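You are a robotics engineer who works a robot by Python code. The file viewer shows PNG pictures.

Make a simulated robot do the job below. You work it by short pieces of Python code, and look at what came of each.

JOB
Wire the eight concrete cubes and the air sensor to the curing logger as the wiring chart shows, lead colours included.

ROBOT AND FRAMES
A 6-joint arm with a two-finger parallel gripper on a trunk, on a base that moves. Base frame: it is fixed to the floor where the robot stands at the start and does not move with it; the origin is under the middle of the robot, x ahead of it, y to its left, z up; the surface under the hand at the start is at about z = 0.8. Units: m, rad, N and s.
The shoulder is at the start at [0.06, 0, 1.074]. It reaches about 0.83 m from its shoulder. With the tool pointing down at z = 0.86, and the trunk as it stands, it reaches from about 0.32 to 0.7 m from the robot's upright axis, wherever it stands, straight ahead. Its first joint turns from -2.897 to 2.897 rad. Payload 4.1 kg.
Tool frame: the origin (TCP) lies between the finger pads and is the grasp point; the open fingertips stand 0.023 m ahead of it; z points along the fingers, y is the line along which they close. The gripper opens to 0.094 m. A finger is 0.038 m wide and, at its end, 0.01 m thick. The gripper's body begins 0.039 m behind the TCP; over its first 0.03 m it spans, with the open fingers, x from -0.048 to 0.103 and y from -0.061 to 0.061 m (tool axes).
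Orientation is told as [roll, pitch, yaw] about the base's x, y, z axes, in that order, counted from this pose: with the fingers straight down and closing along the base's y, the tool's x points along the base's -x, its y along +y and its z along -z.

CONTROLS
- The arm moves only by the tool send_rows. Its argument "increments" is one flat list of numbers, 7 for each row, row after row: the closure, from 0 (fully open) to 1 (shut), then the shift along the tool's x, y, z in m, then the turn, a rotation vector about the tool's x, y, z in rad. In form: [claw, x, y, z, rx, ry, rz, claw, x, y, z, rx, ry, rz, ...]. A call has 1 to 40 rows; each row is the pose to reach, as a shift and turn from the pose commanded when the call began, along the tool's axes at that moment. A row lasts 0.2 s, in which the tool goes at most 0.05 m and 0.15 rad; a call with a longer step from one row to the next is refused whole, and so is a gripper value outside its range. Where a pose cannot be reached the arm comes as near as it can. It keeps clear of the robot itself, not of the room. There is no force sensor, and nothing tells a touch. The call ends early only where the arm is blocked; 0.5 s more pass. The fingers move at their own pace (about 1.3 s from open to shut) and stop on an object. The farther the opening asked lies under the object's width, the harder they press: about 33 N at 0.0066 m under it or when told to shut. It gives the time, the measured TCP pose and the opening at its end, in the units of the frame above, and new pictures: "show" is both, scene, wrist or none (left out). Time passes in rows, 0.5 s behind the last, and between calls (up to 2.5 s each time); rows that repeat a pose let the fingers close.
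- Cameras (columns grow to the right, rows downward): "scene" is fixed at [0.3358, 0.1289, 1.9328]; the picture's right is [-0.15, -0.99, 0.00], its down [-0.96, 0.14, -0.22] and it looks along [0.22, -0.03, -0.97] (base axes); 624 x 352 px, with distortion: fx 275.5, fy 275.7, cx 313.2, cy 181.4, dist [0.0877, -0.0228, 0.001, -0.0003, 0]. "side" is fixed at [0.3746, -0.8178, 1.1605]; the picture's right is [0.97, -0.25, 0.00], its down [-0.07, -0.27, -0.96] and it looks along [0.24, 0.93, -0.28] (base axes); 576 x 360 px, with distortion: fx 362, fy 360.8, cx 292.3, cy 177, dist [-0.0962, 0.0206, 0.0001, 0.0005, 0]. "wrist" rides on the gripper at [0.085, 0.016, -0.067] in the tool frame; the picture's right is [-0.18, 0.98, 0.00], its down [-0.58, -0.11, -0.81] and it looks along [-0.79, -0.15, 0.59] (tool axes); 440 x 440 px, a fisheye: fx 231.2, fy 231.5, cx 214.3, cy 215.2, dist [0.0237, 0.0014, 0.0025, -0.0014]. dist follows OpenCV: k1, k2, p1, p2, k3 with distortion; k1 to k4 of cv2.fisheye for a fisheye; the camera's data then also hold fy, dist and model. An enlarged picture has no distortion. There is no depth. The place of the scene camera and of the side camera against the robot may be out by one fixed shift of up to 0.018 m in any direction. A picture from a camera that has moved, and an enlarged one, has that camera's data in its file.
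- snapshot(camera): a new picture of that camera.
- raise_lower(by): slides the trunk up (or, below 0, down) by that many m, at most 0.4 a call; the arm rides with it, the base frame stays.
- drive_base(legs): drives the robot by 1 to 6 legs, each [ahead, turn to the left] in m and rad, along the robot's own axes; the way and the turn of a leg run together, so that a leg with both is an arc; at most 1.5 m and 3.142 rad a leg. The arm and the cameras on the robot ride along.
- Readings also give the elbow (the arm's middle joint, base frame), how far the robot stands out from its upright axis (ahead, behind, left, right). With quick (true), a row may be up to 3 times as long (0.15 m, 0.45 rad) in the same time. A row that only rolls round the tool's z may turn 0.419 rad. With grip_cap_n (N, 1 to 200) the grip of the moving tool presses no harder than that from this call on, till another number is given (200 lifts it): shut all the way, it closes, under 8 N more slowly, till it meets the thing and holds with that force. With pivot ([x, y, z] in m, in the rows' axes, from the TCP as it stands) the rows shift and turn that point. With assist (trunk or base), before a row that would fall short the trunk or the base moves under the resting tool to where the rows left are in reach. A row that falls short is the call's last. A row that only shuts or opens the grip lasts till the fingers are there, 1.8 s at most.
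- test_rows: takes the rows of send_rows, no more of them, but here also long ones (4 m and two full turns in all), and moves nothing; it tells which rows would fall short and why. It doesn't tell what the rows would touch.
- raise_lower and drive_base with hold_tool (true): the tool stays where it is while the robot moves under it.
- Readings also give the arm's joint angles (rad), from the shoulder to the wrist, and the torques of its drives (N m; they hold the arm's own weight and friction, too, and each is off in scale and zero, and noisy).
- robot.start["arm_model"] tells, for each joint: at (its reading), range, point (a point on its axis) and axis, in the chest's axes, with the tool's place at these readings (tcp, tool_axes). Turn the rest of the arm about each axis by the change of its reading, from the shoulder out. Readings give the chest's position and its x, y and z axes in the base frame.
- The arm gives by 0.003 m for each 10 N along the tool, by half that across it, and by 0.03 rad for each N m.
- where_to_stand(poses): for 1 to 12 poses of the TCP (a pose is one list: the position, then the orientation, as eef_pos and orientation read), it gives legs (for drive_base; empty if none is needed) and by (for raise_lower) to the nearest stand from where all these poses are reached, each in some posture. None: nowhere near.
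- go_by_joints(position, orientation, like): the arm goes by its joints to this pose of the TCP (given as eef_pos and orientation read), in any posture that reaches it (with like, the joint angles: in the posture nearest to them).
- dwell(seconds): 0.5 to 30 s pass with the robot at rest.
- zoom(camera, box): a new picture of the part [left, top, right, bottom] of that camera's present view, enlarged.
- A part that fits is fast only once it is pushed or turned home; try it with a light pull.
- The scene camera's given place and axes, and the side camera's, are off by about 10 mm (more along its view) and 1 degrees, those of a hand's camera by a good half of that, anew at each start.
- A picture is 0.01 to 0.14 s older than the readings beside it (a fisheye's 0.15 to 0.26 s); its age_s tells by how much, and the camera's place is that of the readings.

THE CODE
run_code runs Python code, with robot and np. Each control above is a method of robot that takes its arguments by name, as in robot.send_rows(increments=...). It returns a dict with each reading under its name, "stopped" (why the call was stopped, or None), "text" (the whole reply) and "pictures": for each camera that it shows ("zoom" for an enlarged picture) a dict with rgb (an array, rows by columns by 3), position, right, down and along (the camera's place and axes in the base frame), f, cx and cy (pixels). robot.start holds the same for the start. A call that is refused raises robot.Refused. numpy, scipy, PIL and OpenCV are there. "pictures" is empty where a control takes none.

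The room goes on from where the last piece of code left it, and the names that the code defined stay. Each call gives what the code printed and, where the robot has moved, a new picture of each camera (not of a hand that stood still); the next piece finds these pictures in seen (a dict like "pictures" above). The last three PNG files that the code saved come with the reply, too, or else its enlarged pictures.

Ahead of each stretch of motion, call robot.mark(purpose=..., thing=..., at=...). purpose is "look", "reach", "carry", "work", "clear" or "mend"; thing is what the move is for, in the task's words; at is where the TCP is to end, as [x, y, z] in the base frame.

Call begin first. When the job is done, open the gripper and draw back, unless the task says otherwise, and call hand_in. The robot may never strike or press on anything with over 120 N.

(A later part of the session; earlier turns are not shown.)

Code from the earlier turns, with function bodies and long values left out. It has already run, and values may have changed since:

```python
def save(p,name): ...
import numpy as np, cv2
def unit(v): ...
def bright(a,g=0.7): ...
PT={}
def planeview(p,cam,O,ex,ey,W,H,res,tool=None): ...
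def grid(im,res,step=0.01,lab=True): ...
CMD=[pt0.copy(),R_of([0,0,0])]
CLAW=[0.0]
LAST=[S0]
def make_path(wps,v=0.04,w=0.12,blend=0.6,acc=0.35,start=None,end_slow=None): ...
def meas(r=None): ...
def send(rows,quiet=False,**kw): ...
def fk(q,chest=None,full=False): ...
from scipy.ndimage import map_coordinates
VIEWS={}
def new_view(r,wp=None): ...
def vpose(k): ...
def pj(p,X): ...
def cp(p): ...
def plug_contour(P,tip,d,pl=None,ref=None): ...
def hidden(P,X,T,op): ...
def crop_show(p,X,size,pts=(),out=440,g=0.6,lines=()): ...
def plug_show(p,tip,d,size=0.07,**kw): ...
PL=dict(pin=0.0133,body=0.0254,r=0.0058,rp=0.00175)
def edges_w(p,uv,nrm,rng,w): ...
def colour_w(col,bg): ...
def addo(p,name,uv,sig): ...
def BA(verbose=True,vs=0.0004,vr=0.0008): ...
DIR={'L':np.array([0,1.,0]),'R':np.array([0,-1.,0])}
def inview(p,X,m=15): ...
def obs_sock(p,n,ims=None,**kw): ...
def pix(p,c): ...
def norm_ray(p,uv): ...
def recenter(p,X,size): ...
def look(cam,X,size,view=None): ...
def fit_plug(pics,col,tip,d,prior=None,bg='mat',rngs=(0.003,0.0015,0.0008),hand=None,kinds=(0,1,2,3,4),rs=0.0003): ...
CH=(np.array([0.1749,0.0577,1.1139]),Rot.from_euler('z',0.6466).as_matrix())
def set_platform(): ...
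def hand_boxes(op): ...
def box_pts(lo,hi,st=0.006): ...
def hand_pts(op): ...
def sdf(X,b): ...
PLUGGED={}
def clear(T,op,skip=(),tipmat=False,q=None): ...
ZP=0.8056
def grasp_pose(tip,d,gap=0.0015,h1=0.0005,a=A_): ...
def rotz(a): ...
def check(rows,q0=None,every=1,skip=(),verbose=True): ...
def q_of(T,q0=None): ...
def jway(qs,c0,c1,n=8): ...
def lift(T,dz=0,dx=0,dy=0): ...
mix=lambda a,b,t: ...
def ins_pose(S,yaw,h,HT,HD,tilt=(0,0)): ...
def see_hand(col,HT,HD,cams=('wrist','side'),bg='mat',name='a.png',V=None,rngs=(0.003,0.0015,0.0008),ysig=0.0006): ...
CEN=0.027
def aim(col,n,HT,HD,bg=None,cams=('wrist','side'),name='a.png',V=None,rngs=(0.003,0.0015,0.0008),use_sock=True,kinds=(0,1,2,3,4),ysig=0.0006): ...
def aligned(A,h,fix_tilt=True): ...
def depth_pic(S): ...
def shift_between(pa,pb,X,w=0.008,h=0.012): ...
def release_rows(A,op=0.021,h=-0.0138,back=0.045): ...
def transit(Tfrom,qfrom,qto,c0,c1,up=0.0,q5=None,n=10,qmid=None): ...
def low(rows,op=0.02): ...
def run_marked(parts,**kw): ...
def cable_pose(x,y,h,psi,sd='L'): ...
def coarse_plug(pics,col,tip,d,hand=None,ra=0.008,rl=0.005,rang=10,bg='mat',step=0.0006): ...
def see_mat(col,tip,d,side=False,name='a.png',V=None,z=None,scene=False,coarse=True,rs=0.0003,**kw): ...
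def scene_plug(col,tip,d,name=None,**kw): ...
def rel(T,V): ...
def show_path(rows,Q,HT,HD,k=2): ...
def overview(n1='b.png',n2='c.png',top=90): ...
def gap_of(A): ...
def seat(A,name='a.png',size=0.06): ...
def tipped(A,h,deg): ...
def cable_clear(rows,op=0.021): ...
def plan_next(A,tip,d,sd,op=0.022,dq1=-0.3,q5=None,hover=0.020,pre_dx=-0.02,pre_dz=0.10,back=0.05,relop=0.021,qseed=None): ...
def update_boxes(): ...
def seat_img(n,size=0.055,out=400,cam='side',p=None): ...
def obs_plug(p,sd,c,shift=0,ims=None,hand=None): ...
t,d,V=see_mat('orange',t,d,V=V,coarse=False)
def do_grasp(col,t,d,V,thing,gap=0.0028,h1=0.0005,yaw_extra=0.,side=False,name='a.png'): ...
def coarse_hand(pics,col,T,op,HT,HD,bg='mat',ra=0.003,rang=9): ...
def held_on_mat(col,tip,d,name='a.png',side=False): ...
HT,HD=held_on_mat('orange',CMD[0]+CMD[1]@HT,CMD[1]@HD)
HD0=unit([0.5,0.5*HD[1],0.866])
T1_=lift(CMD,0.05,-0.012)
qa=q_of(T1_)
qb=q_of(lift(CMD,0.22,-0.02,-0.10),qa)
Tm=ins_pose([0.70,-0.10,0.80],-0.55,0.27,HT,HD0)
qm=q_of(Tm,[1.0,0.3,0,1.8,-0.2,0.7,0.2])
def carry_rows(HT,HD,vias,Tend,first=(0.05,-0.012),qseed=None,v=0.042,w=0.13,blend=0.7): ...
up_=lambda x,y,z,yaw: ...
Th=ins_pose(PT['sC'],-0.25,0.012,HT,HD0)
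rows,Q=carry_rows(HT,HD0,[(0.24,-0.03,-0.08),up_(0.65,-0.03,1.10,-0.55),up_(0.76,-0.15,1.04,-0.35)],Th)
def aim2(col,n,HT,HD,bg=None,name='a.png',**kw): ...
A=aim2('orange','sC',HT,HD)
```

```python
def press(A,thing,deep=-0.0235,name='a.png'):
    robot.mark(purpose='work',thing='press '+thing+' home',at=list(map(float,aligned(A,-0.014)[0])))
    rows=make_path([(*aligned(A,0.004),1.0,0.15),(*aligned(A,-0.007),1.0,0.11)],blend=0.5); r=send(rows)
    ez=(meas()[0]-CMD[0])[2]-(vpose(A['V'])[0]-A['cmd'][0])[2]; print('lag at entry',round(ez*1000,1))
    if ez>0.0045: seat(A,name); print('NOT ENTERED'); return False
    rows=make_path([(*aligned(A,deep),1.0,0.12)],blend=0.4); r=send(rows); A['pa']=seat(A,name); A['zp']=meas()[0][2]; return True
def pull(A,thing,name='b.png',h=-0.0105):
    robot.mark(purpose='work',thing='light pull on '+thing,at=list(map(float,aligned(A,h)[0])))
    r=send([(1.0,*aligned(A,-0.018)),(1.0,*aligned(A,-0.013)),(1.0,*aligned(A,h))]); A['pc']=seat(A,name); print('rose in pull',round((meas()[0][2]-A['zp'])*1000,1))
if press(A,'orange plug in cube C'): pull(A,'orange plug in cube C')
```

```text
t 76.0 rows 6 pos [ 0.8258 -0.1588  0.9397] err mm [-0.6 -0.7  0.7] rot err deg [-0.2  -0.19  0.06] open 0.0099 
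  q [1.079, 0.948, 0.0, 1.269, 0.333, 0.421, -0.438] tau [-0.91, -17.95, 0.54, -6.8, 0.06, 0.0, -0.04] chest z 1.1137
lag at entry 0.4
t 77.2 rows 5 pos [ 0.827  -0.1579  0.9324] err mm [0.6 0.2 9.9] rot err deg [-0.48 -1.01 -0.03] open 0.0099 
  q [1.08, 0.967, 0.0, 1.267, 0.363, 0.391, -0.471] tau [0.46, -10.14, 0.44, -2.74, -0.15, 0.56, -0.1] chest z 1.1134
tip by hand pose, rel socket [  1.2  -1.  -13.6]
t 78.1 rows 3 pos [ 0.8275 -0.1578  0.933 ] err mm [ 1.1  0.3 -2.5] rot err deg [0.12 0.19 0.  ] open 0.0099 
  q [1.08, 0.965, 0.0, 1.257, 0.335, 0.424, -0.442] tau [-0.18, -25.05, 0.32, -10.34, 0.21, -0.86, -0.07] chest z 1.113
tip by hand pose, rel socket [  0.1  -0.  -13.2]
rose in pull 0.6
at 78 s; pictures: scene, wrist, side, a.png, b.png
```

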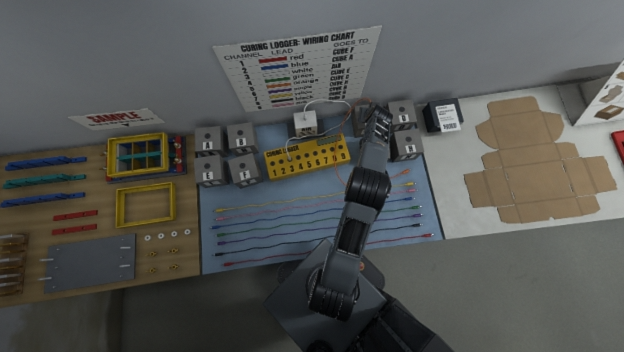

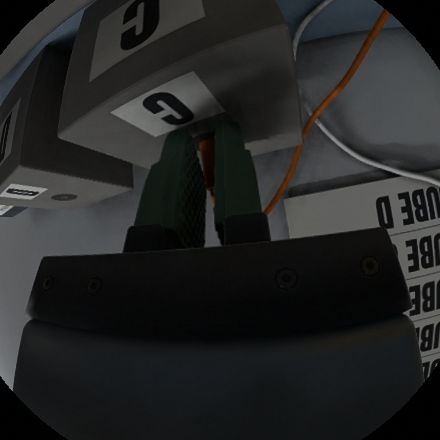

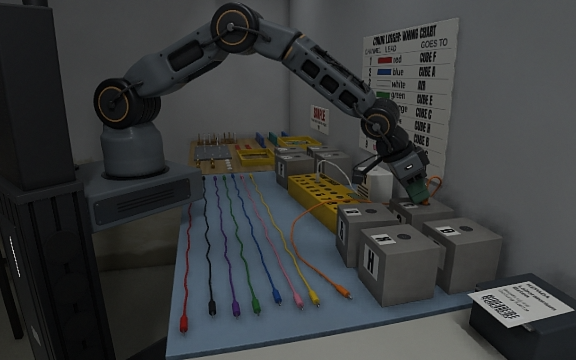

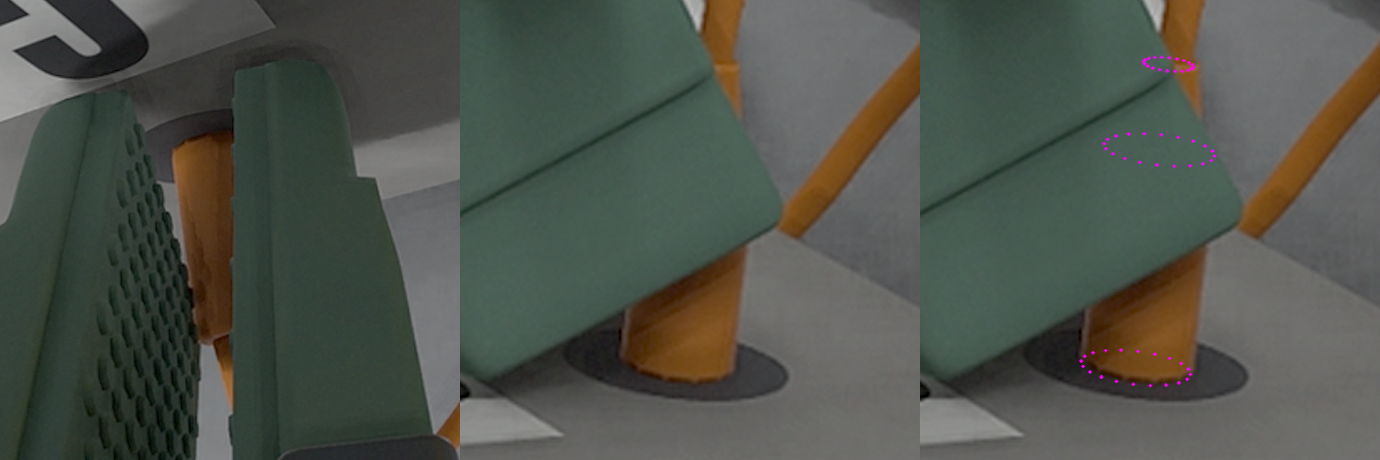

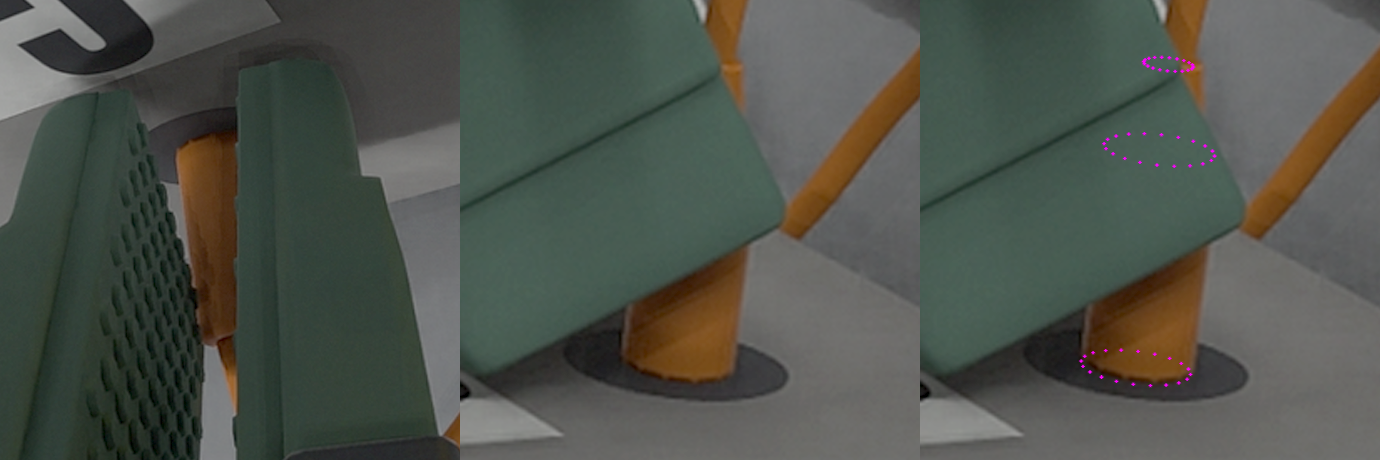

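```python
PLUGGED['sC']='orange'
def topview(O,W=0.3,H=0.16,name='b.png',cam='scene',z=ZP):
    O=np.array([O[0],O[1],z]); p=look(cam,O,max(H*1.15,W/1.6)); res=W/1100
    save(grid(bright(planeview(p,cam,O,[0,-1,0],[-1,0,0],1100,int(H/res),res),0.6),res,0.01 if W<0.32 else 0.02),name)
topview([0.6,-0.28])
t,d=scene_plug('orange',np.array([0.615,-0.328,ZP]),rotz(0.33)@DIR['R'],'a.png',ra=0.012,rl=0.012,rang=12)
rr,rows,Tr,Tg,Q=plan_next(A,t,d,'R',dq1=-0.25,pre_dx=-0.035,qseed=[1.2,0.75,0,2.0,-2.3,0.8,-0.3])
for (c_,p,R),q in list(zip(rows[2:],Q[1:]))[::2]: print(p,R[:,2].round(2),q.round(2))
```

```text
orange scene: tip [ 0.6159 -0.3241  0.8056] dir [ 0.2751 -0.9614 -0.0004] [('scene', 42, 37, 0.08, 5.47)]
rows 25 step 0.026 0.135 max dq [0.01 0.1  0.09 0.14 0.02 0.02] limit margin [1.58 1.06 0.5  0.55 1.15 2.56] min|q5| 0.42 clear (13.8, 'H', 'body', 24) q end [ 1.24  1.    0.    1.87 -2.3   0.85 -0.23]
low over back [0.904 0.916 0.935 0.948 0.949 0.948 0.948 0.948 0.949 0.95  0.948 0.966 1.007   nan   nan   nan   nan   nan   nan   nan   nan   nan   nan   nan   nan   nan
   nan]
final clear [(10.4, 'mat', 'sidebox'), (13.8, 'H', 'body'), (14.3, 'G', 'body')]
[ 0.8118 -0.1563  0.9652] [ 0.5  -0.09 -0.86] [ 1.09  0.86  0.    1.35  0.32  0.44 -0.44]
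[ 0.7807 -0.169   0.9795] [ 0.42 -0.15 -0.89] [ 1.1   0.78  0.    1.43  0.12  0.47 -0.42]
[ 0.742  -0.1907  0.9801] [ 0.31 -0.25 -0.92] [ 1.12  0.73  0.    1.5  -0.16  0.51 -0.41]
[ 0.7038 -0.2135  0.9799] [ 0.2  -0.36 -0.91] [ 1.15  0.69  0.    1.58 -0.44  0.55 -0.39]
[ 0.6686 -0.2357  0.9797] [ 0.1  -0.48 -0.87] [ 1.17  0.67  0.    1.65 -0.72  0.59 -0.38]
[ 0.6372 -0.2563  0.9792] [ 0.03 -0.59 -0.8 ] [ 1.19  0.65  0.    1.73 -1.    0.62 -0.36]
[ 0.6118 -0.2733  0.9774] [-0.   -0.69 -0.72] [ 1.21  0.65  0.    1.8  -1.28  0.66 -0.34]
[ 0.5927 -0.2854  0.9725] [ 0.01 -0.77 -0.63] [ 1.23  0.65  0.    1.88 -1.56  0.7  -0.32]
[ 0.5798 -0.2906  0.9621] [ 0.06 -0.83 -0.56] [ 1.25  0.67  0.    1.96 -1.84  0.73 -0.31]
[ 0.572  -0.2871  0.9446] [ 0.16 -0.84 -0.51] [ 1.27  0.7   0.    2.03 -2.13  0.77 -0.29]
[ 0.5755 -0.2798  0.9126] [ 0.24 -0.83 -0.5 ] [ 1.28  0.78  0.    2.04 -2.31  0.81 -0.26]
[ 0.5956 -0.2795  0.8657] [ 0.24 -0.83 -0.5 ] [ 1.25  0.94  0.    1.92 -2.31  0.85 -0.23]
[ 0.6032 -0.2795  0.8485] [ 0.24 -0.83 -0.5 ] [ 1.24  1.    0.    1.87 -2.3   0.85 -0.23]
at 78 s; pictures: b.png, a.png
```

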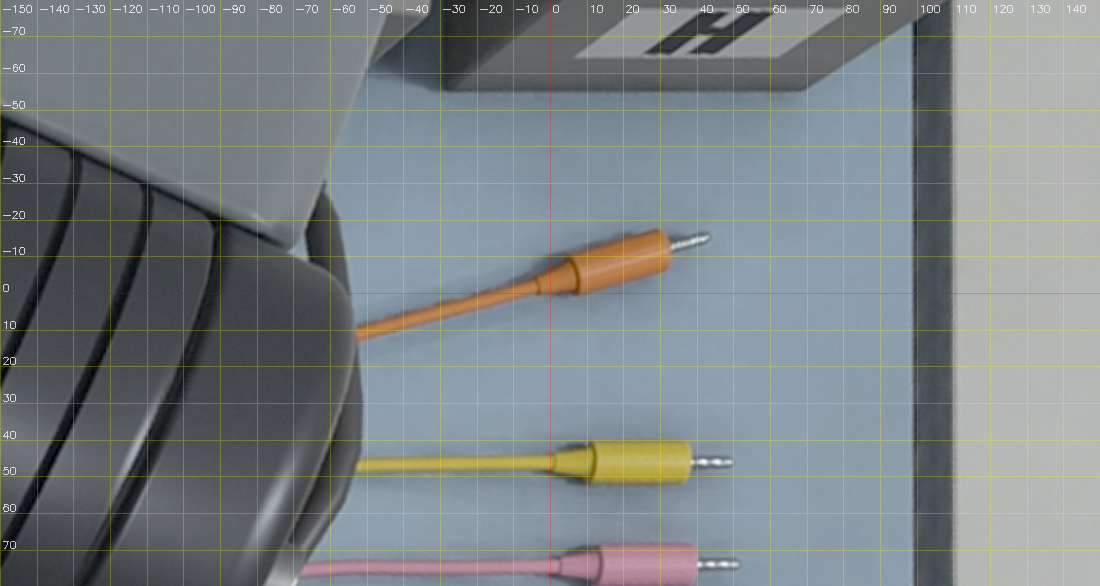

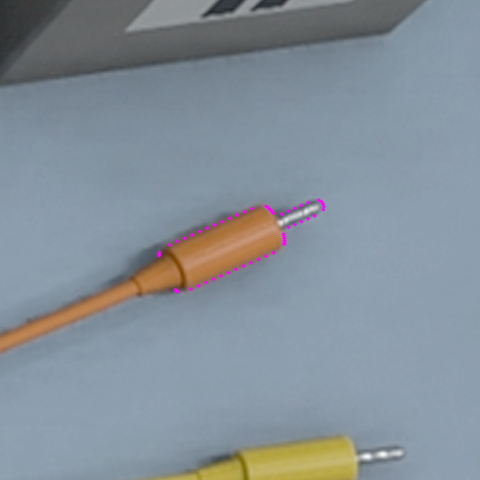

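```python
def go_next(rr,rows,Tr,Tg,prev,thing):
    return run_marked([(rr,('clear',prev,Tr[0])),(rows,('reach',thing,Tg[0]))])
r=go_next(rr,rows,Tr,Tg,'orange plug in cube C','orange lead, free plug')
t,d,V=see_mat('orange',t,d,side=True)
```

```text
t 79.2 rows 3 pos [ 0.8267 -0.1589  0.9335] err mm [ 0.3 -0.8  1.3] rot err deg [0.1  0.14 0.  ] open 0.0212 
  q [1.079, 0.967, 0.0, 1.255, 0.333, 0.422, -0.438] tau [0.31, -19.95, 0.36, -7.52, 0.19, -0.56, -0.13] chest z 1.1136
t 84.9 rows 27 pos [ 0.6036 -0.2798  0.8494] err mm [ 0.4 -0.3  0.9] rot err deg [-0.    0.06 -0.18] open 0.0212 
  q [1.234, 0.997, 0.0, 1.873, -2.293, 0.852, -0.236] tau [0.08, -17.59, 0.49, -3.96, -0.32, 1.05, -0.07] chest z 1.1136
tip [ 0.6159 -0.3237  0.8056] dir [ 0.2797 -0.9601 -0.0007] [('wrist', 42, 24, 0.21, 5.4), ('side', 57, 50, 0.05, 5.72)] 
 in tool: tip [-15.5  -0.3  61. ] dir [ 0.4986 -0.0097  0.8668] pose-cmd [ 0.2 -0.8  1.1]
at 85 s; pictures: scene, wrist, side, a.png
```

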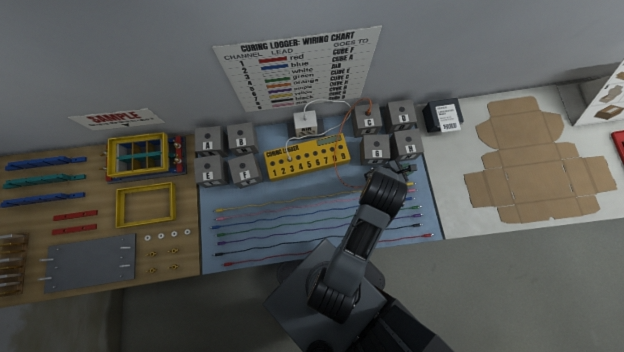

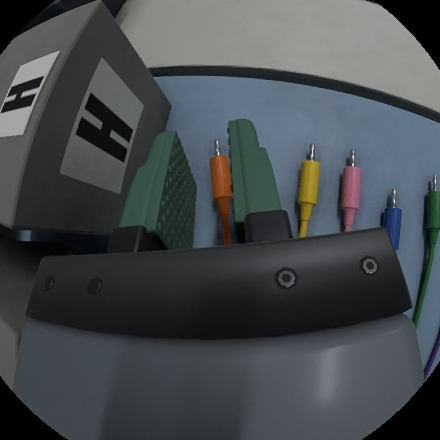

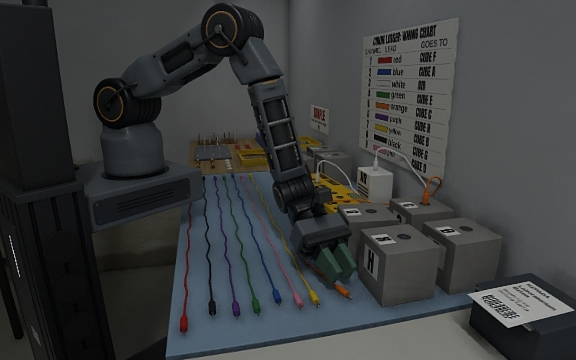

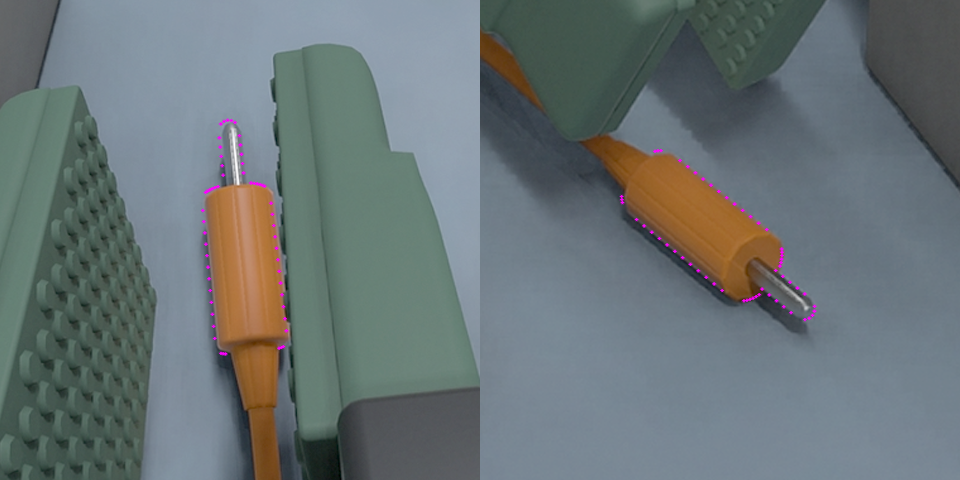

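```python
HT,HD=do_grasp('orange',t,d,V,'orange lead, free plug',gap=0.0025,side=True)
HD0=unit([0.5,0.5*HD[1],0.866])
Th=ins_pose(PT['s5'],-0.3,0.012,HT,HD0)
rows,Q=carry_rows(HT,HD0,[(0.28,-0.02,0.06),up_(0.76,0.05,1.20,-0.25),up_(0.785,0.08,1.08,-0.25),up_(0.75,0.10,0.97,-0.3)],Th); show_path(rows,Q,HT,HD)
```

```text
clear [(10.4, 'mat', 'sidebox'), (14.1, 'H', 'body'), (14.7, 'G', 'body')]
t 86.8 rows 6 pos [ 0.6034 -0.2795  0.8289] err mm [ 0.5 -0.5  1.2] rot err deg [-0.04 -0.01  0.1 ] open 0.0107 
  q [1.237, 1.058, 0.0, 1.838, -2.325, 0.867, -0.208] tau [0.08, -17.4, 0.44, -3.92, -0.18, 0.99, -0.12] chest z 1.1135
[('wrist', 20, 15, 0.12, 5.53), ('side', 47, 40, 0.13, 5.76)] in tool: tip [ 3.2 -0.3 50.8] dir [ 0.4943 -0.0031  0.8693] gap 2.3 pose-cmd [ 0.6 -1.   0.7]
rows 35 step 0.042 0.133 max dq [0.04 0.11 0.09 0.35 0.1  0.36] limit margin [1.62 1.   0.5  0.53 1.1  1.05] min|q5| 0.2 clear (15.0, 'H', 'body', 0) q end [ 0.53  0.6   0.    2.06 -1.59  0.2   1.96]
[ 0.615 -0.323  0.808] [ 0.28 -0.96 -0.01] [ 1.24  1.05  0.    1.85 -2.33  0.87 -0.2 ]
[ 0.608 -0.322  0.85 ] [ 0.28 -0.96 -0.  ] [ 1.25  0.92  0.    1.94 -2.31  0.85 -0.24]
[ 0.612 -0.317  0.929] [ 0.22 -0.98  0.02] [ 1.21  0.71  0.    2.   -2.12  0.8  -0.38]
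[ 0.622 -0.297  1.003] [ 0.09 -1.    0.  ] [ 1.14  0.52  0.    2.01 -1.83  0.77 -0.47]
[ 0.634 -0.27   1.049] [-0.04 -1.   -0.08] [ 1.07  0.41  0.    1.98 -1.56  0.77 -0.47]
[ 0.647 -0.241  1.077] [-0.14 -0.97 -0.2 ] [ 1.02  0.33  0.    1.94 -1.34  0.78 -0.42]
[ 0.663 -0.208  1.098] [-0.2  -0.91 -0.35] [ 0.96  0.28  0.    1.89 -1.14  0.79 -0.35]
[ 0.68  -0.172  1.115] [-0.22 -0.83 -0.52] [ 0.91  0.25  0.    1.83 -0.95  0.81 -0.27]
[ 0.698 -0.131  1.13 ] [-0.21 -0.7  -0.68] [ 0.86  0.22  0.    1.78 -0.76  0.83 -0.17]
[ 0.717 -0.086  1.147] [-0.18 -0.54 -0.82] [ 0.81  0.2   0.    1.71 -0.58  0.86 -0.06]
[ 0.735 -0.037  1.165] [-0.12 -0.36 -0.93] [ 0.76  0.19  0.    1.65 -0.41  0.88  0.06]
[0.75  0.017 1.185] [-0.05 -0.14 -0.99] [ 0.71  0.18  0.    1.58 -0.23  0.91  0.18]
[0.767 0.057 1.165] [ 0.   -0.01 -1.  ] [ 0.67  0.21  0.    1.6  -0.16  0.82  0.31]
[0.779 0.078 1.087] [ 0.01 -0.   -1.  ] [ 0.62  0.31  0.    1.71 -0.24  0.63  0.44]
[0.762 0.093 1.007] [ 0.01 -0.   -1.  ] [ 0.58  0.38  0.    1.87 -0.43  0.43  0.7 ]
[0.733 0.103 0.93 ] [ 0.01 -0.   -1.  ] [ 0.54  0.47  0.    2.02 -0.9   0.25  1.24]
[0.72  0.106 0.882] [ 0.01 -0.   -1.  ] [ 0.53  0.57  0.    2.07 -1.48  0.2   1.84]
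[0.72  0.106 0.872] [ 0.01 -0.   -1.  ] [ 0.53  0.6   0.    2.06 -1.59  0.2   1.96]
at 87 s; pictures: scene, wrist, side, a.png
```

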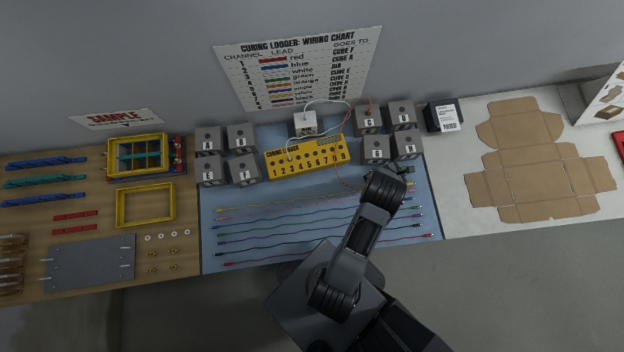

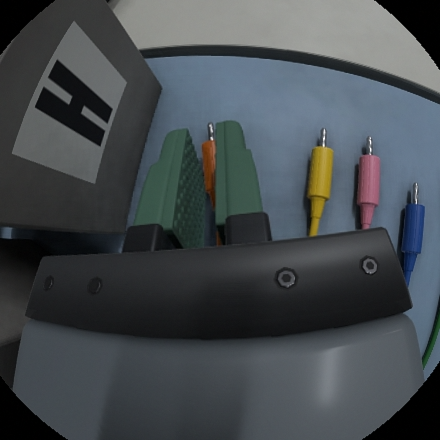

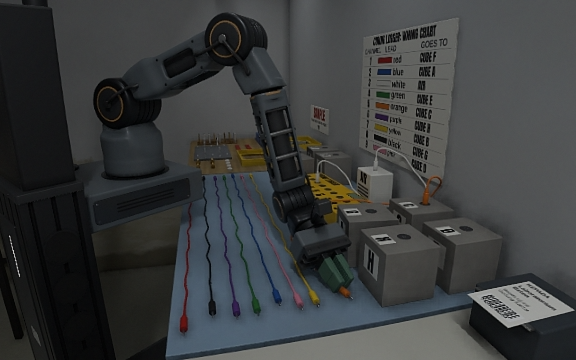

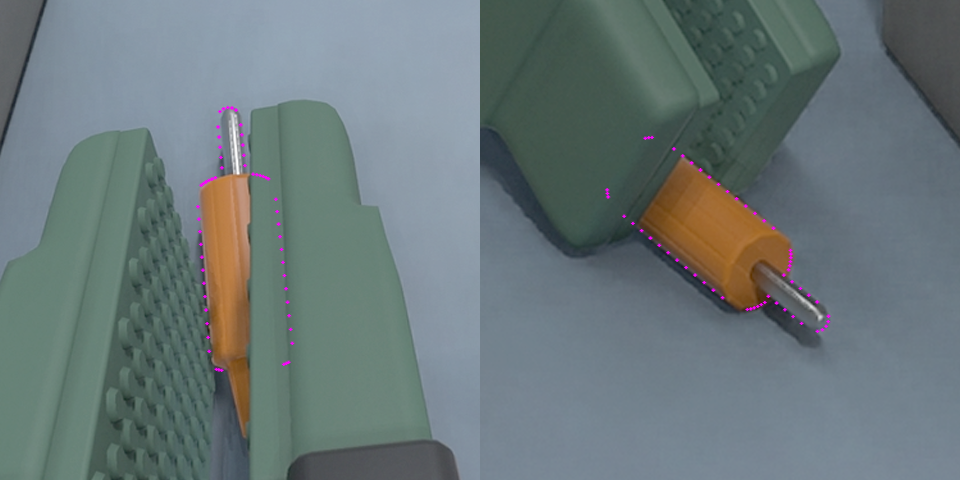

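```python
Th=ins_pose(PT['s5'],-0.42,0.012,HT,HD0)
def slow_wrist(rows,Q,lim=0.22):
    """split rows in which a joint would move more than lim"""
    out=[];prev=(CLAW[0],CMD[0],CMD[1])
    for row,dq in zip(rows,np.abs(np.diff(Q,axis=0)).max(1)):
        n=int(np.ceil(dq/lim))
        for k in range(1,n): out.append((row[0],*mix(prev[1:],row[1:],k/n)))
        out.append(row); prev=row
    return out
rows,Q=carry_rows(HT,HD0,[(0.28,-0.02,0.06),up_(0.76,0.05,1.20,-0.3),up_(0.785,0.08,1.08,-0.35),up_(0.75,0.10,0.97,-0.42)],Th)
rows=slow_wrist(rows,Q,0.26); print(len(rows))
robot.mark(purpose='carry',thing='orange lead plug to logger channel 5',at=list(map(float,Th[0])))
r=send(rows)
A=aim2('orange','s5',HT,HD)
overview()
```

```text
rows 36 step 0.042 0.13 max dq [0.04 0.1  0.08 0.24 0.09 0.26] limit margin [1.62 1.   0.52 0.53 1.09 1.08] min|q5| 0.27 clear (14.9, 'H', 'body', 0) q end [ 0.5   0.61  0.    2.04 -1.42  0.27  1.92]
38
t 94.7 rows 38 pos [0.7003 0.116  0.9182] err mm [0.8 0.7 0.9] rot err deg [ 0.02 -0.1   0.03] open 0.0107 
  q [0.503, 0.606, 0.0, 2.04, -1.426, 0.272, 1.922] tau [0.03, -14.79, 0.33, -5.76, -0.25, 0.17, -0.1] chest z 1.1136
socket n 72 r 9.96 rms 0.09 view shift [ 0.1 -0.4  0.5]
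tip-socket mm [ 0.41  0.54 12.48] dir [ 0.0037  0.0021 -1.    ] [('wrist', 20, 9, 0.64, 5.73), ('side', 30, 27, 0.09, 5.95)] 
 in tool: tip [ 3.9 -0.1 50.9] dir [0.498  0.0001 0.8672] pose-cmd [0.7 0.  1. ]
gap 2.7
at 95 s; pictures: scene, wrist, side, a.png, b.png, c.png
```

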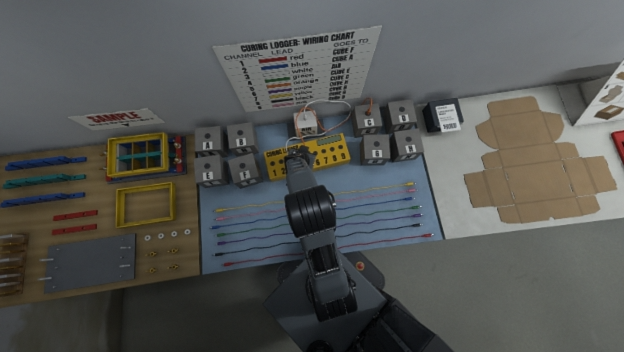

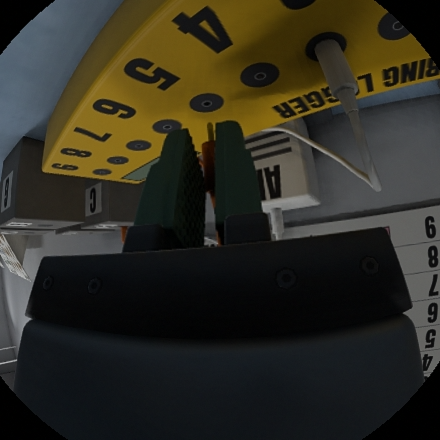

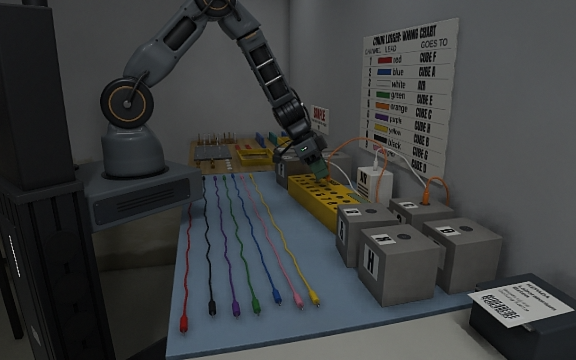

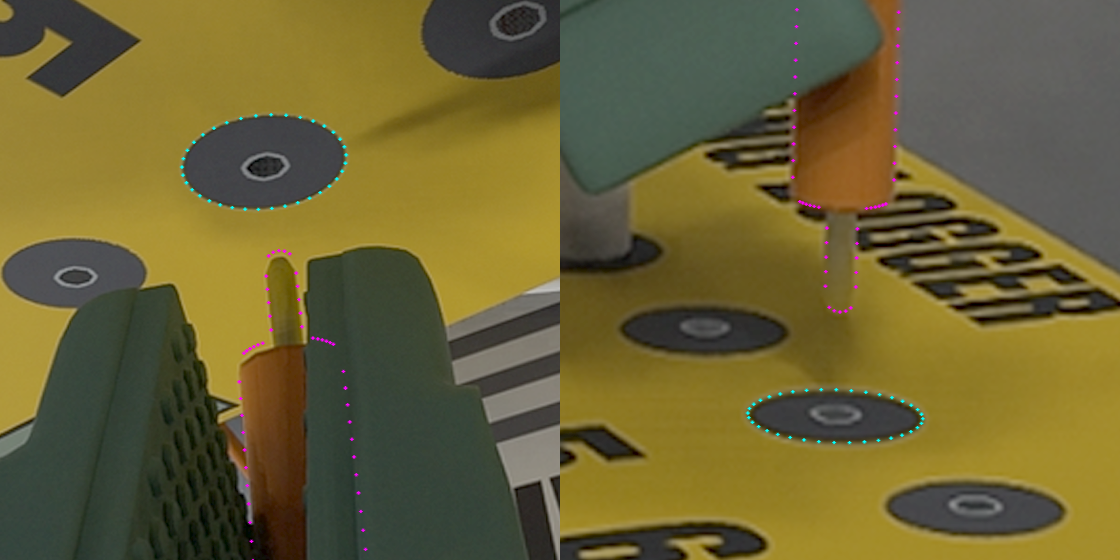

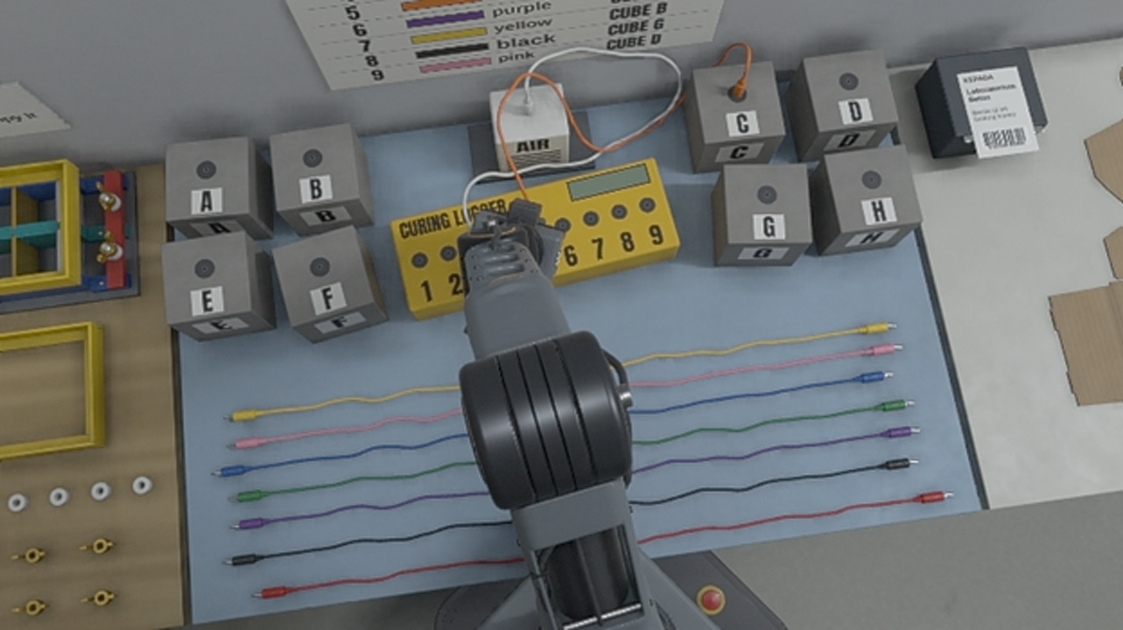

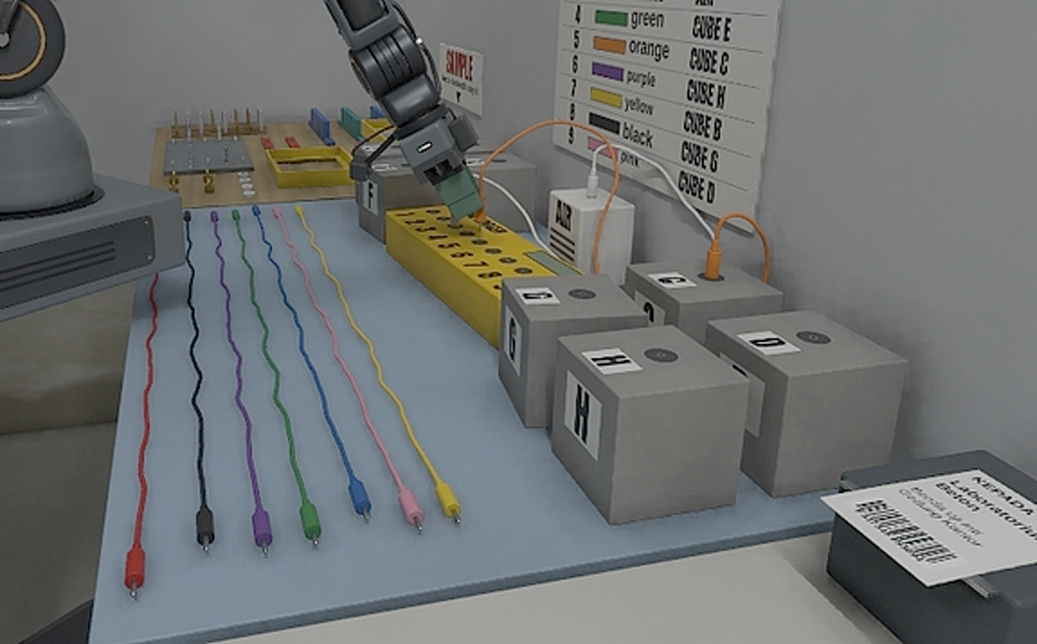

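```python
V=A['V']; mid=(A['t']-0.02*A['d']+PT['s5'])/2
def crop_inv(p,X,size,out):
    c=pj(p,X)[0]; sc=p['f']/np.linalg.norm(X-cp(p)[0]); k=out/(size*sc); return lambda uv:(np.array(uv,float)-out/2)/k+c
pw=look('wrist',mid,0.05,V); ps=look('side',mid,0.05)
save(np.hstack([crop_show(p,mid,0.04,out=700,g=0.5) for p in (pw,ps)]),'a.png')
iw,is_=crop_inv(pw,mid,0.04,700),crop_inv(ps,mid,0.04,700)
for nme,X in (('sock',PT['s5']),('tipc',A['t']-0.00175*A['d']),('shoulder',A['t']-0.014*A['d'])):
    out=[]
    for p in (pw,ps):
        c=pj(p,mid)[0]; k=700/(0.04*p['f']/np.linalg.norm(mid-cp(p)[0])); out.append(((pj(p,X)[0]-c)*k+350).round(1))
    print(nme,out[0],out[1]+[700,0])
print(VIEWS[V]['raw'],CMD[0],fk(LAST[0]['joint angles'],CH)[0])
```

```text
sock [320.9 115.9] [1040.8  623.7]
tipc [353.2 319.2] [1051.3  382.1]
shoulder [372.6 512.3] [1056.6  175.6]
(array([0.7003, 0.116 , 0.9182]), array([0.6998, 0.1154, 0.9173])) [0.6995 0.1153 0.9173] [0.6993 0.1153 0.9176]
at 95 s; pictures: a.png
```

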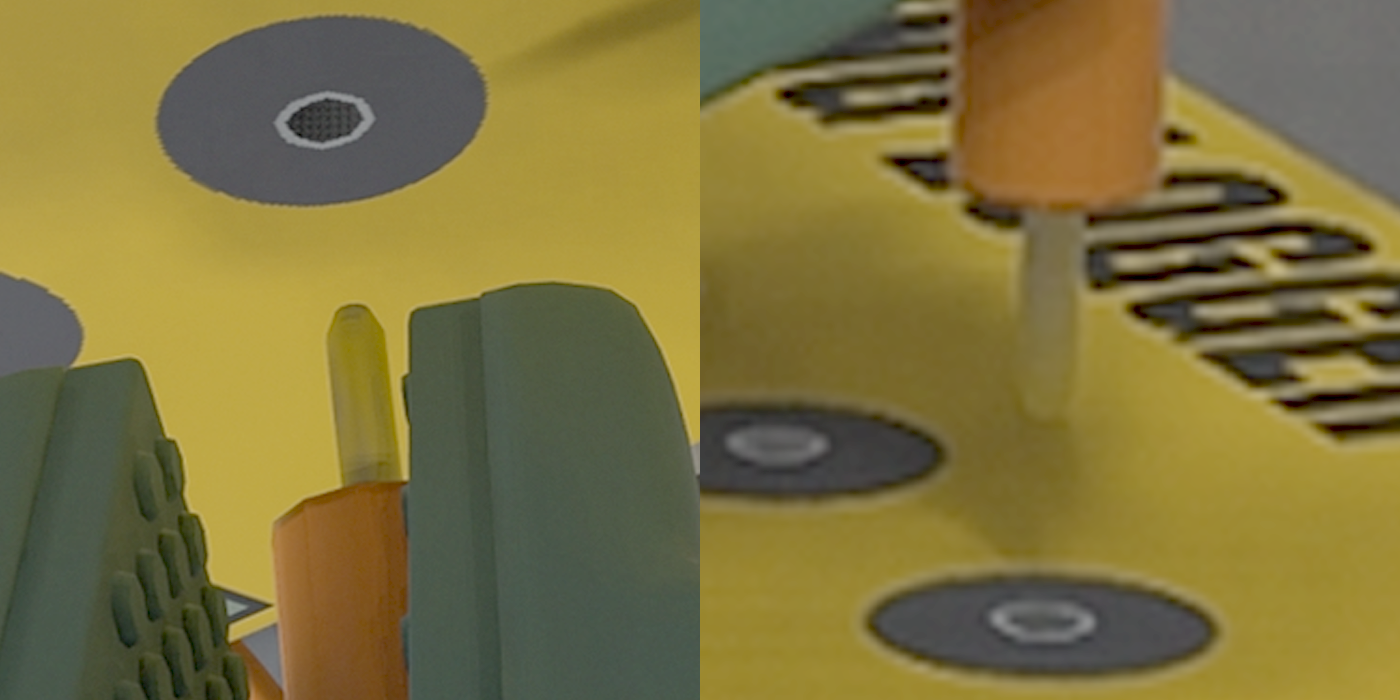

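```python
if press(A,'orange plug in channel 5',deep=-0.0215): pull(A,'orange plug in channel 5',h=-0.011)
```

```text
t 96.2 rows 6 pos [0.6997 0.1168 0.9002] err mm [0.5 2.  2.4] rot err deg [ 0.05 -0.52 -0.03] open 0.0107 
  q [0.506, 0.651, 0.0, 2.035, -1.59, 0.267, 2.087] tau [1.33, -12.53, 0.39, -4.09, -0.08, 0.43, -0.11] chest z 1.1136
lag at entry 1.4
t 97.4 rows 5 pos [0.7005 0.1152 0.8896] err mm [1.3 0.4 6.3] rot err deg [-0.11 -0.76  0.  ] open 0.0107 
  q [0.503, 0.682, 0.0, 2.025, -1.669, 0.276, 2.175] tau [-0.73, -8.38, 0.44, -1.88, 0.0, -0.69, -0.09] chest z 1.114
tip by hand pose, rel socket [  0.8  -0.3 -14.9]
t 98.3 rows 3 pos [0.7001 0.1145 0.8909] err mm [ 0.9 -0.3 -2.9] rot err deg [0.17 0.24 0.03] open 0.0107 
  q [0.506, 0.674, 0.0, 2.023, -1.58, 0.264, 2.077] tau [0.68, -18.46, 0.3, -6.79, -0.34, 0.51, -0.1] chest z 1.1119
tip by hand pose, rel socket [ -0.2  -1.1 -15. ]
rose in pull 1.3
at 98 s; pictures: scene, wrist, side, a.png, b.png
```

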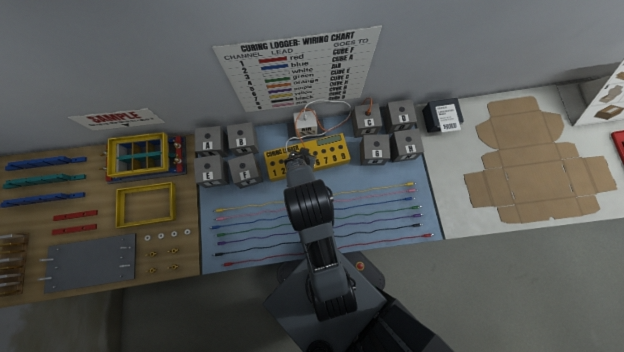

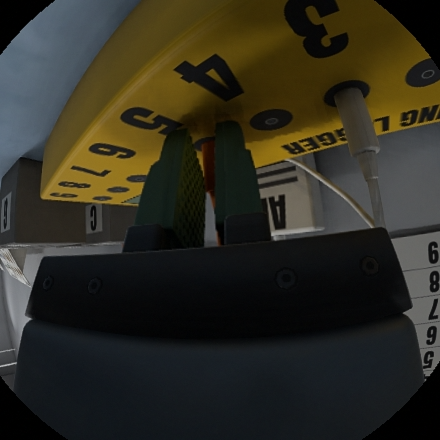

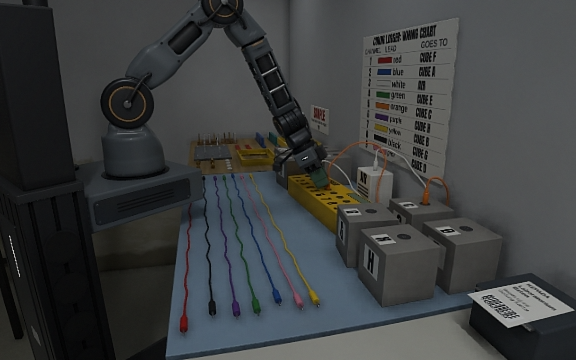

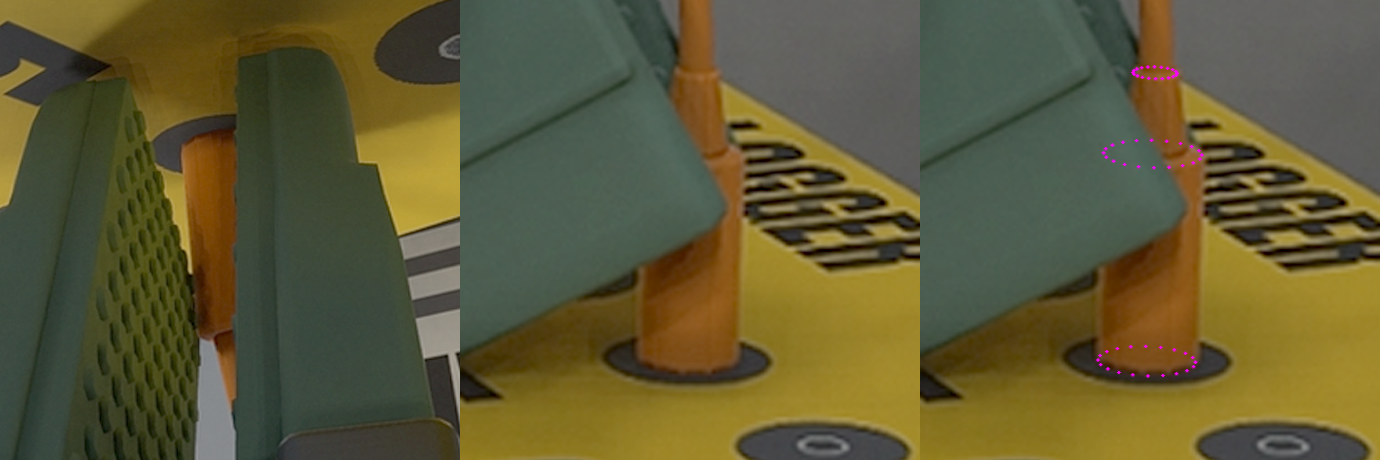

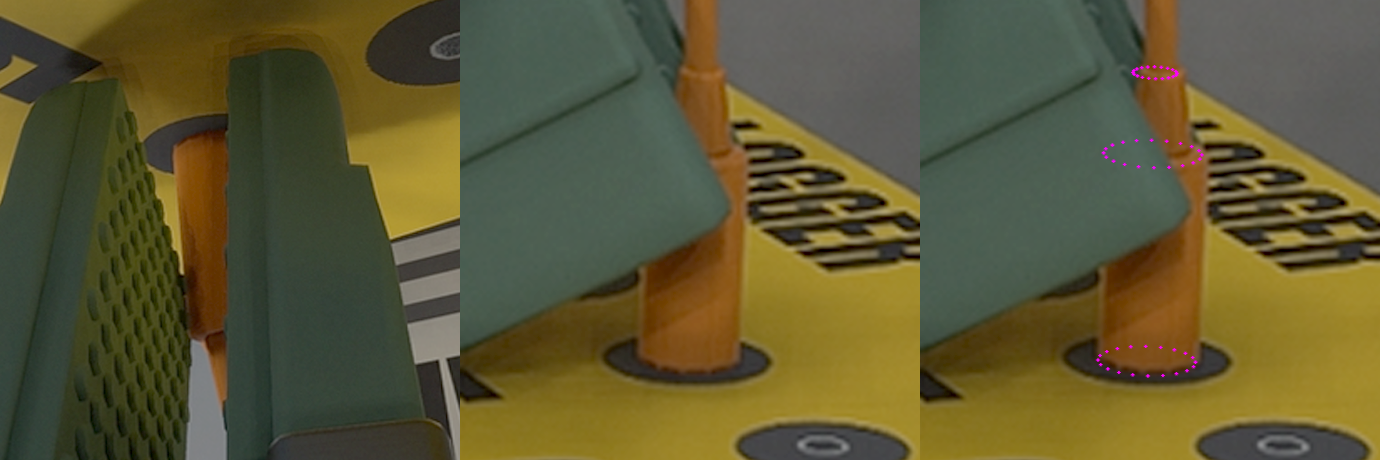

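```python
PLUGGED['s5']='orange'
t,d=scene_plug('yellow',PT['pRyellow']+CEN*DIR['R'],DIR['R'])
rr,rows,Tr,Tg,Q=plan_next(A,t,d,'R',op=0.019,relop=0.019,dq1=-0.2,pre_dx=0.0,pre_dz=0.08)
for (c_,p,R),q in list(zip(rows[2:],Q[1:]))[::3]: print(p,R[:,2].round(2),q.round(2))
r=go_next(rr,rows,Tr,Tg,'orange plug in channel 5','yellow lead, right plug')
t,d,V=see_mat('yellow',t,d,side=True)
```

```text
yellow scene: tip [ 0.5541 -0.3305  0.8056] dir [ 0.0005 -1.     -0.0002] [('scene', 42, 41, 0.08, 5.47)]
rows 24 step 0.027 0.135 max dq [0.04 0.11 0.06 0.16 0.03 0.15] limit margin [1.62 1.07 0.47 0.84 1.09 0.92] min|q5| 0.26 clear (18.9, 'G', 'tip+', 13) q end [ 1.24  0.99  0.    1.9  -2.02  0.92 -0.26]
low over back [0.864 0.876 0.895 0.908 0.913 0.917 0.92  0.922 0.925 0.928 0.931 0.931 0.928 0.947 0.945 0.994   nan   nan   nan   nan   nan   nan   nan   nan   nan   nan]
final clear [(10.4, 'mat', 'sidebox'), (44.2, 'G', 'wrist'), (47.5, 'G', 'body')]
[0.6871 0.119  0.9244] [ 0.45 -0.21 -0.87] [ 0.49  0.57  0.    2.08 -1.42  0.28  1.92]
[0.6908 0.0598 0.9503] [ 0.45 -0.33 -0.83] [ 0.58  0.52  0.    2.09 -1.41  0.37  1.53]
[ 0.6895 -0.0175  0.9598] [ 0.41 -0.48 -0.77] [ 0.71  0.53  0.    2.07 -1.52  0.47  1.16]
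[ 0.6754 -0.0907  0.9616] [ 0.34 -0.61 -0.71] [ 0.84  0.56  0.    2.05 -1.62  0.57  0.8 ]
[ 0.6506 -0.1569  0.9557] [ 0.25 -0.72 -0.65] [ 0.96  0.61  0.    2.03 -1.72  0.66  0.45]
[ 0.6167 -0.2153  0.942 ] [ 0.15 -0.8  -0.59] [ 1.08  0.68  0.    2.01 -1.82  0.75  0.11]
[ 0.5755 -0.2641  0.9207] [ 0.05 -0.85 -0.53] [ 1.19  0.77  0.    1.99 -1.91  0.84 -0.22]
[ 0.5541 -0.2841  0.8673] [ 0.   -0.87 -0.5 ] [ 1.24  0.94  0.    1.93 -2.    0.91 -0.29]
t 99.1 rows 3 pos [0.7001 0.1146 0.891 ] err mm [ 0.9 -0.2 -0. ] rot err deg [0.08 0.03 0.26] open 0.0184 
  q [0.504, 0.677, 0.0, 2.023, -1.6, 0.269, 2.098] tau [0.19, -14.92, 0.28, -4.81, -0.29, 0.3, -0.04] chest z 1.1123
t 104.8 rows 26 pos [ 0.5546 -0.2843  0.8496] err mm [ 0.5 -0.2  1.1] rot err deg [ 0.07  0.03 -0.07] open 0.0184 
  q [1.243, 0.988, 0.0, 1.897, -2.018, 0.92, -0.267] tau [0.38, -17.11, 0.26, -3.8, -0.3, 0.88, -0.1] chest z 1.1123
tip [ 0.5541 -0.3302  0.8057] dir [ 0.0053 -1.     -0.0018] [('wrist', 36, 23, 0.11, 5.21), ('side', 57, 49, 0.07, 5.79)] 
 in tool: tip [-15.3   0.   61.5] dir [ 0.4971 -0.0068  0.8677] pose-cmd [ 0.1 -0.5  1.2]
at 105 s; pictures: scene, wrist, side, a.png
```

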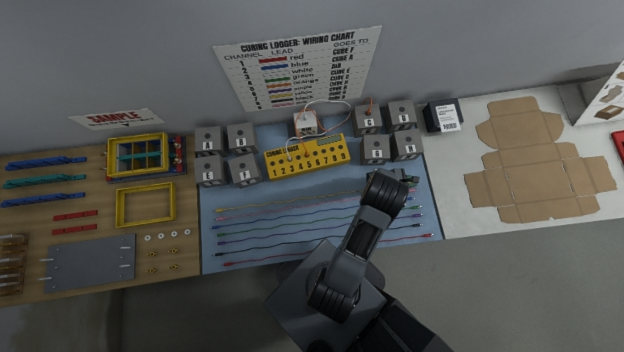

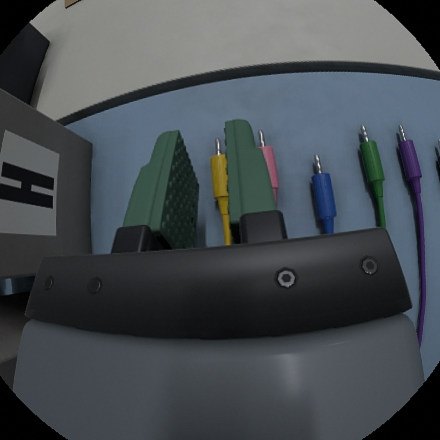

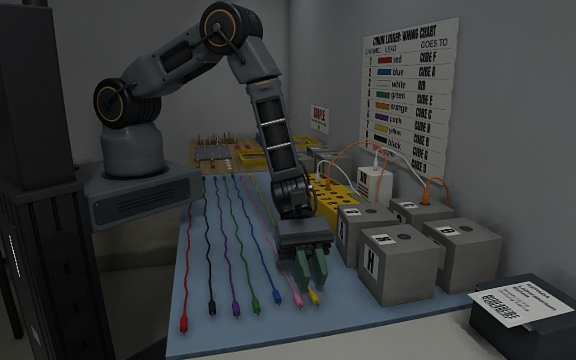

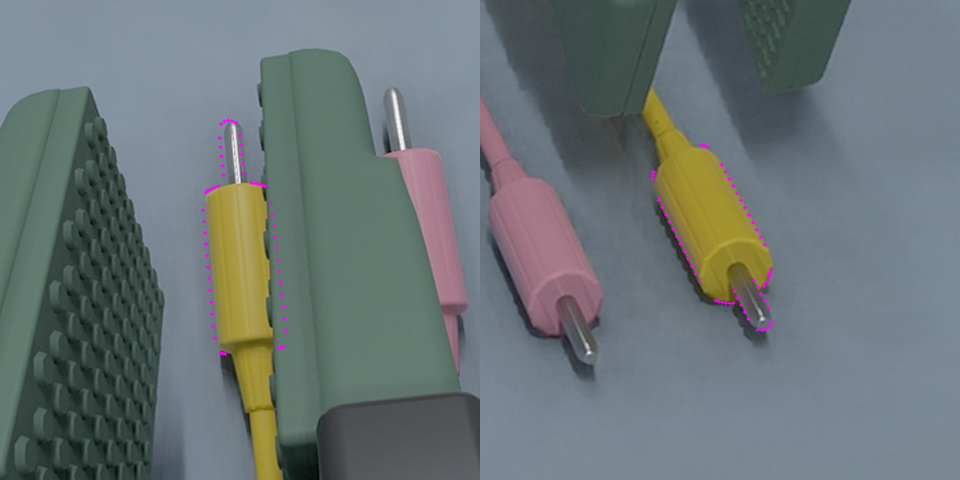

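```python
HT,HD=do_grasp('yellow',t,d,V,'yellow lead, right plug',gap=0.0025,side=True)
HD0=unit([0.5,0.5*HD[1],0.866])
Th=ins_pose(PT['sB'],0.3,0.012,HT,HD0)
rows,Q=carry_rows(HT,HD0,[(0.24,0.0,0.08),up_(0.62,0.25,1.10,0.5),up_(0.75,0.36,1.04,0.4)],Th); show_path(rows,Q,HT,HD)
```

```text
clear [(10.4, 'mat', 'sidebox'), (45.1, 'G', 'wrist'), (48.0, 'G', 'body')]
t 106.7 rows 6 pos [ 0.5548 -0.2831  0.828 ] err mm [1.  0.9 0.4] rot err deg [0.01 0.   0.17] open 0.0103 
  q [1.244, 1.049, 0.0, 1.866, -2.047, 0.93, -0.232] tau [0.18, -16.93, 0.27, -3.46, -0.23, 0.95, -0.12] chest z 1.1123
[('wrist', 21, 7, 0.41, 5.41), ('side', 47, 42, 0.12, 5.83)] in tool: tip [ 3.8 -0.3 51. ] dir [ 0.5007 -0.0006  0.8656] gap 2.6 pose-cmd [0.7 0.4 0.1]
rows 31 step 0.042 0.13 max dq [0.07 0.13 0.13 0.16 0.04 0.1 ] limit margin [1.61 1.01 0.39 0.82 1.08 2.47] min|q5| 0.42 clear (28.8, 'B', 'tip-', 30) q end [ 0.22  0.89  0.    1.31 -0.16  0.42  0.26]
[ 0.554 -0.33   0.808] [ 0.01 -1.    0.  ] [ 1.24  1.05  0.    1.87 -2.05  0.93 -0.23]
[ 0.547 -0.328  0.848] [ 0. -1.  0.] [ 1.25  0.92  0.    1.96 -2.03  0.92 -0.27]
[ 0.557 -0.304  0.919] [-0.03 -1.    0.  ] [ 1.18  0.71  0.    2.05 -1.84  0.9  -0.4 ]
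[ 0.574 -0.247  0.972] [-0.1  -0.99 -0.09] [ 1.05  0.5   0.    2.1  -1.54  0.86 -0.5 ]
[ 0.591 -0.173  0.998] [-0.15 -0.95 -0.27] [ 0.92  0.34  0.    2.14 -1.22  0.82 -0.53]
[ 0.606 -0.098  1.011] [-0.16 -0.87 -0.46] [ 0.8   0.23  0.    2.15 -0.94  0.78 -0.52]
[ 0.618 -0.022  1.022] [-0.14 -0.75 -0.65] [ 0.69  0.13  0.    2.16 -0.68  0.73 -0.49]
[0.626 0.056 1.036] [-0.1  -0.58 -0.81] [ 0.58  0.06  0.    2.17 -0.44  0.69 -0.44]
[0.629 0.133 1.056] [-0.06 -0.38 -0.92] [ 0.48 -0.01  0.    2.17 -0.2   0.65 -0.39]
[0.624 0.207 1.082] [-0.02 -0.15 -0.99] [ 0.38 -0.07  0.    2.17  0.03  0.6  -0.33]
[0.646 0.27  1.087] [-0.   -0.01 -1.  ] [ 0.28  0.01  0.    2.09  0.1   0.53 -0.19]
[0.704 0.321 1.061] [-0. -0. -1.] [ 0.2   0.26  0.    1.86 -0.01  0.5   0.01]
[0.763 0.357 1.024] [-0. -0. -1.] [ 0.18  0.51  0.    1.61 -0.09  0.5   0.15]
[0.817 0.359 0.963] [-0. -0. -1.] [ 0.21  0.75  0.    1.4  -0.13  0.47  0.22]
[0.837 0.359 0.921] [-0. -0. -1.] [ 0.22  0.88  0.    1.31 -0.15  0.44  0.25]
[0.837 0.359 0.912] [-0. -0. -1.] [ 0.22  0.89  0.    1.31 -0.16  0.42  0.26]
at 107 s; pictures: scene, wrist, side, a.png
```

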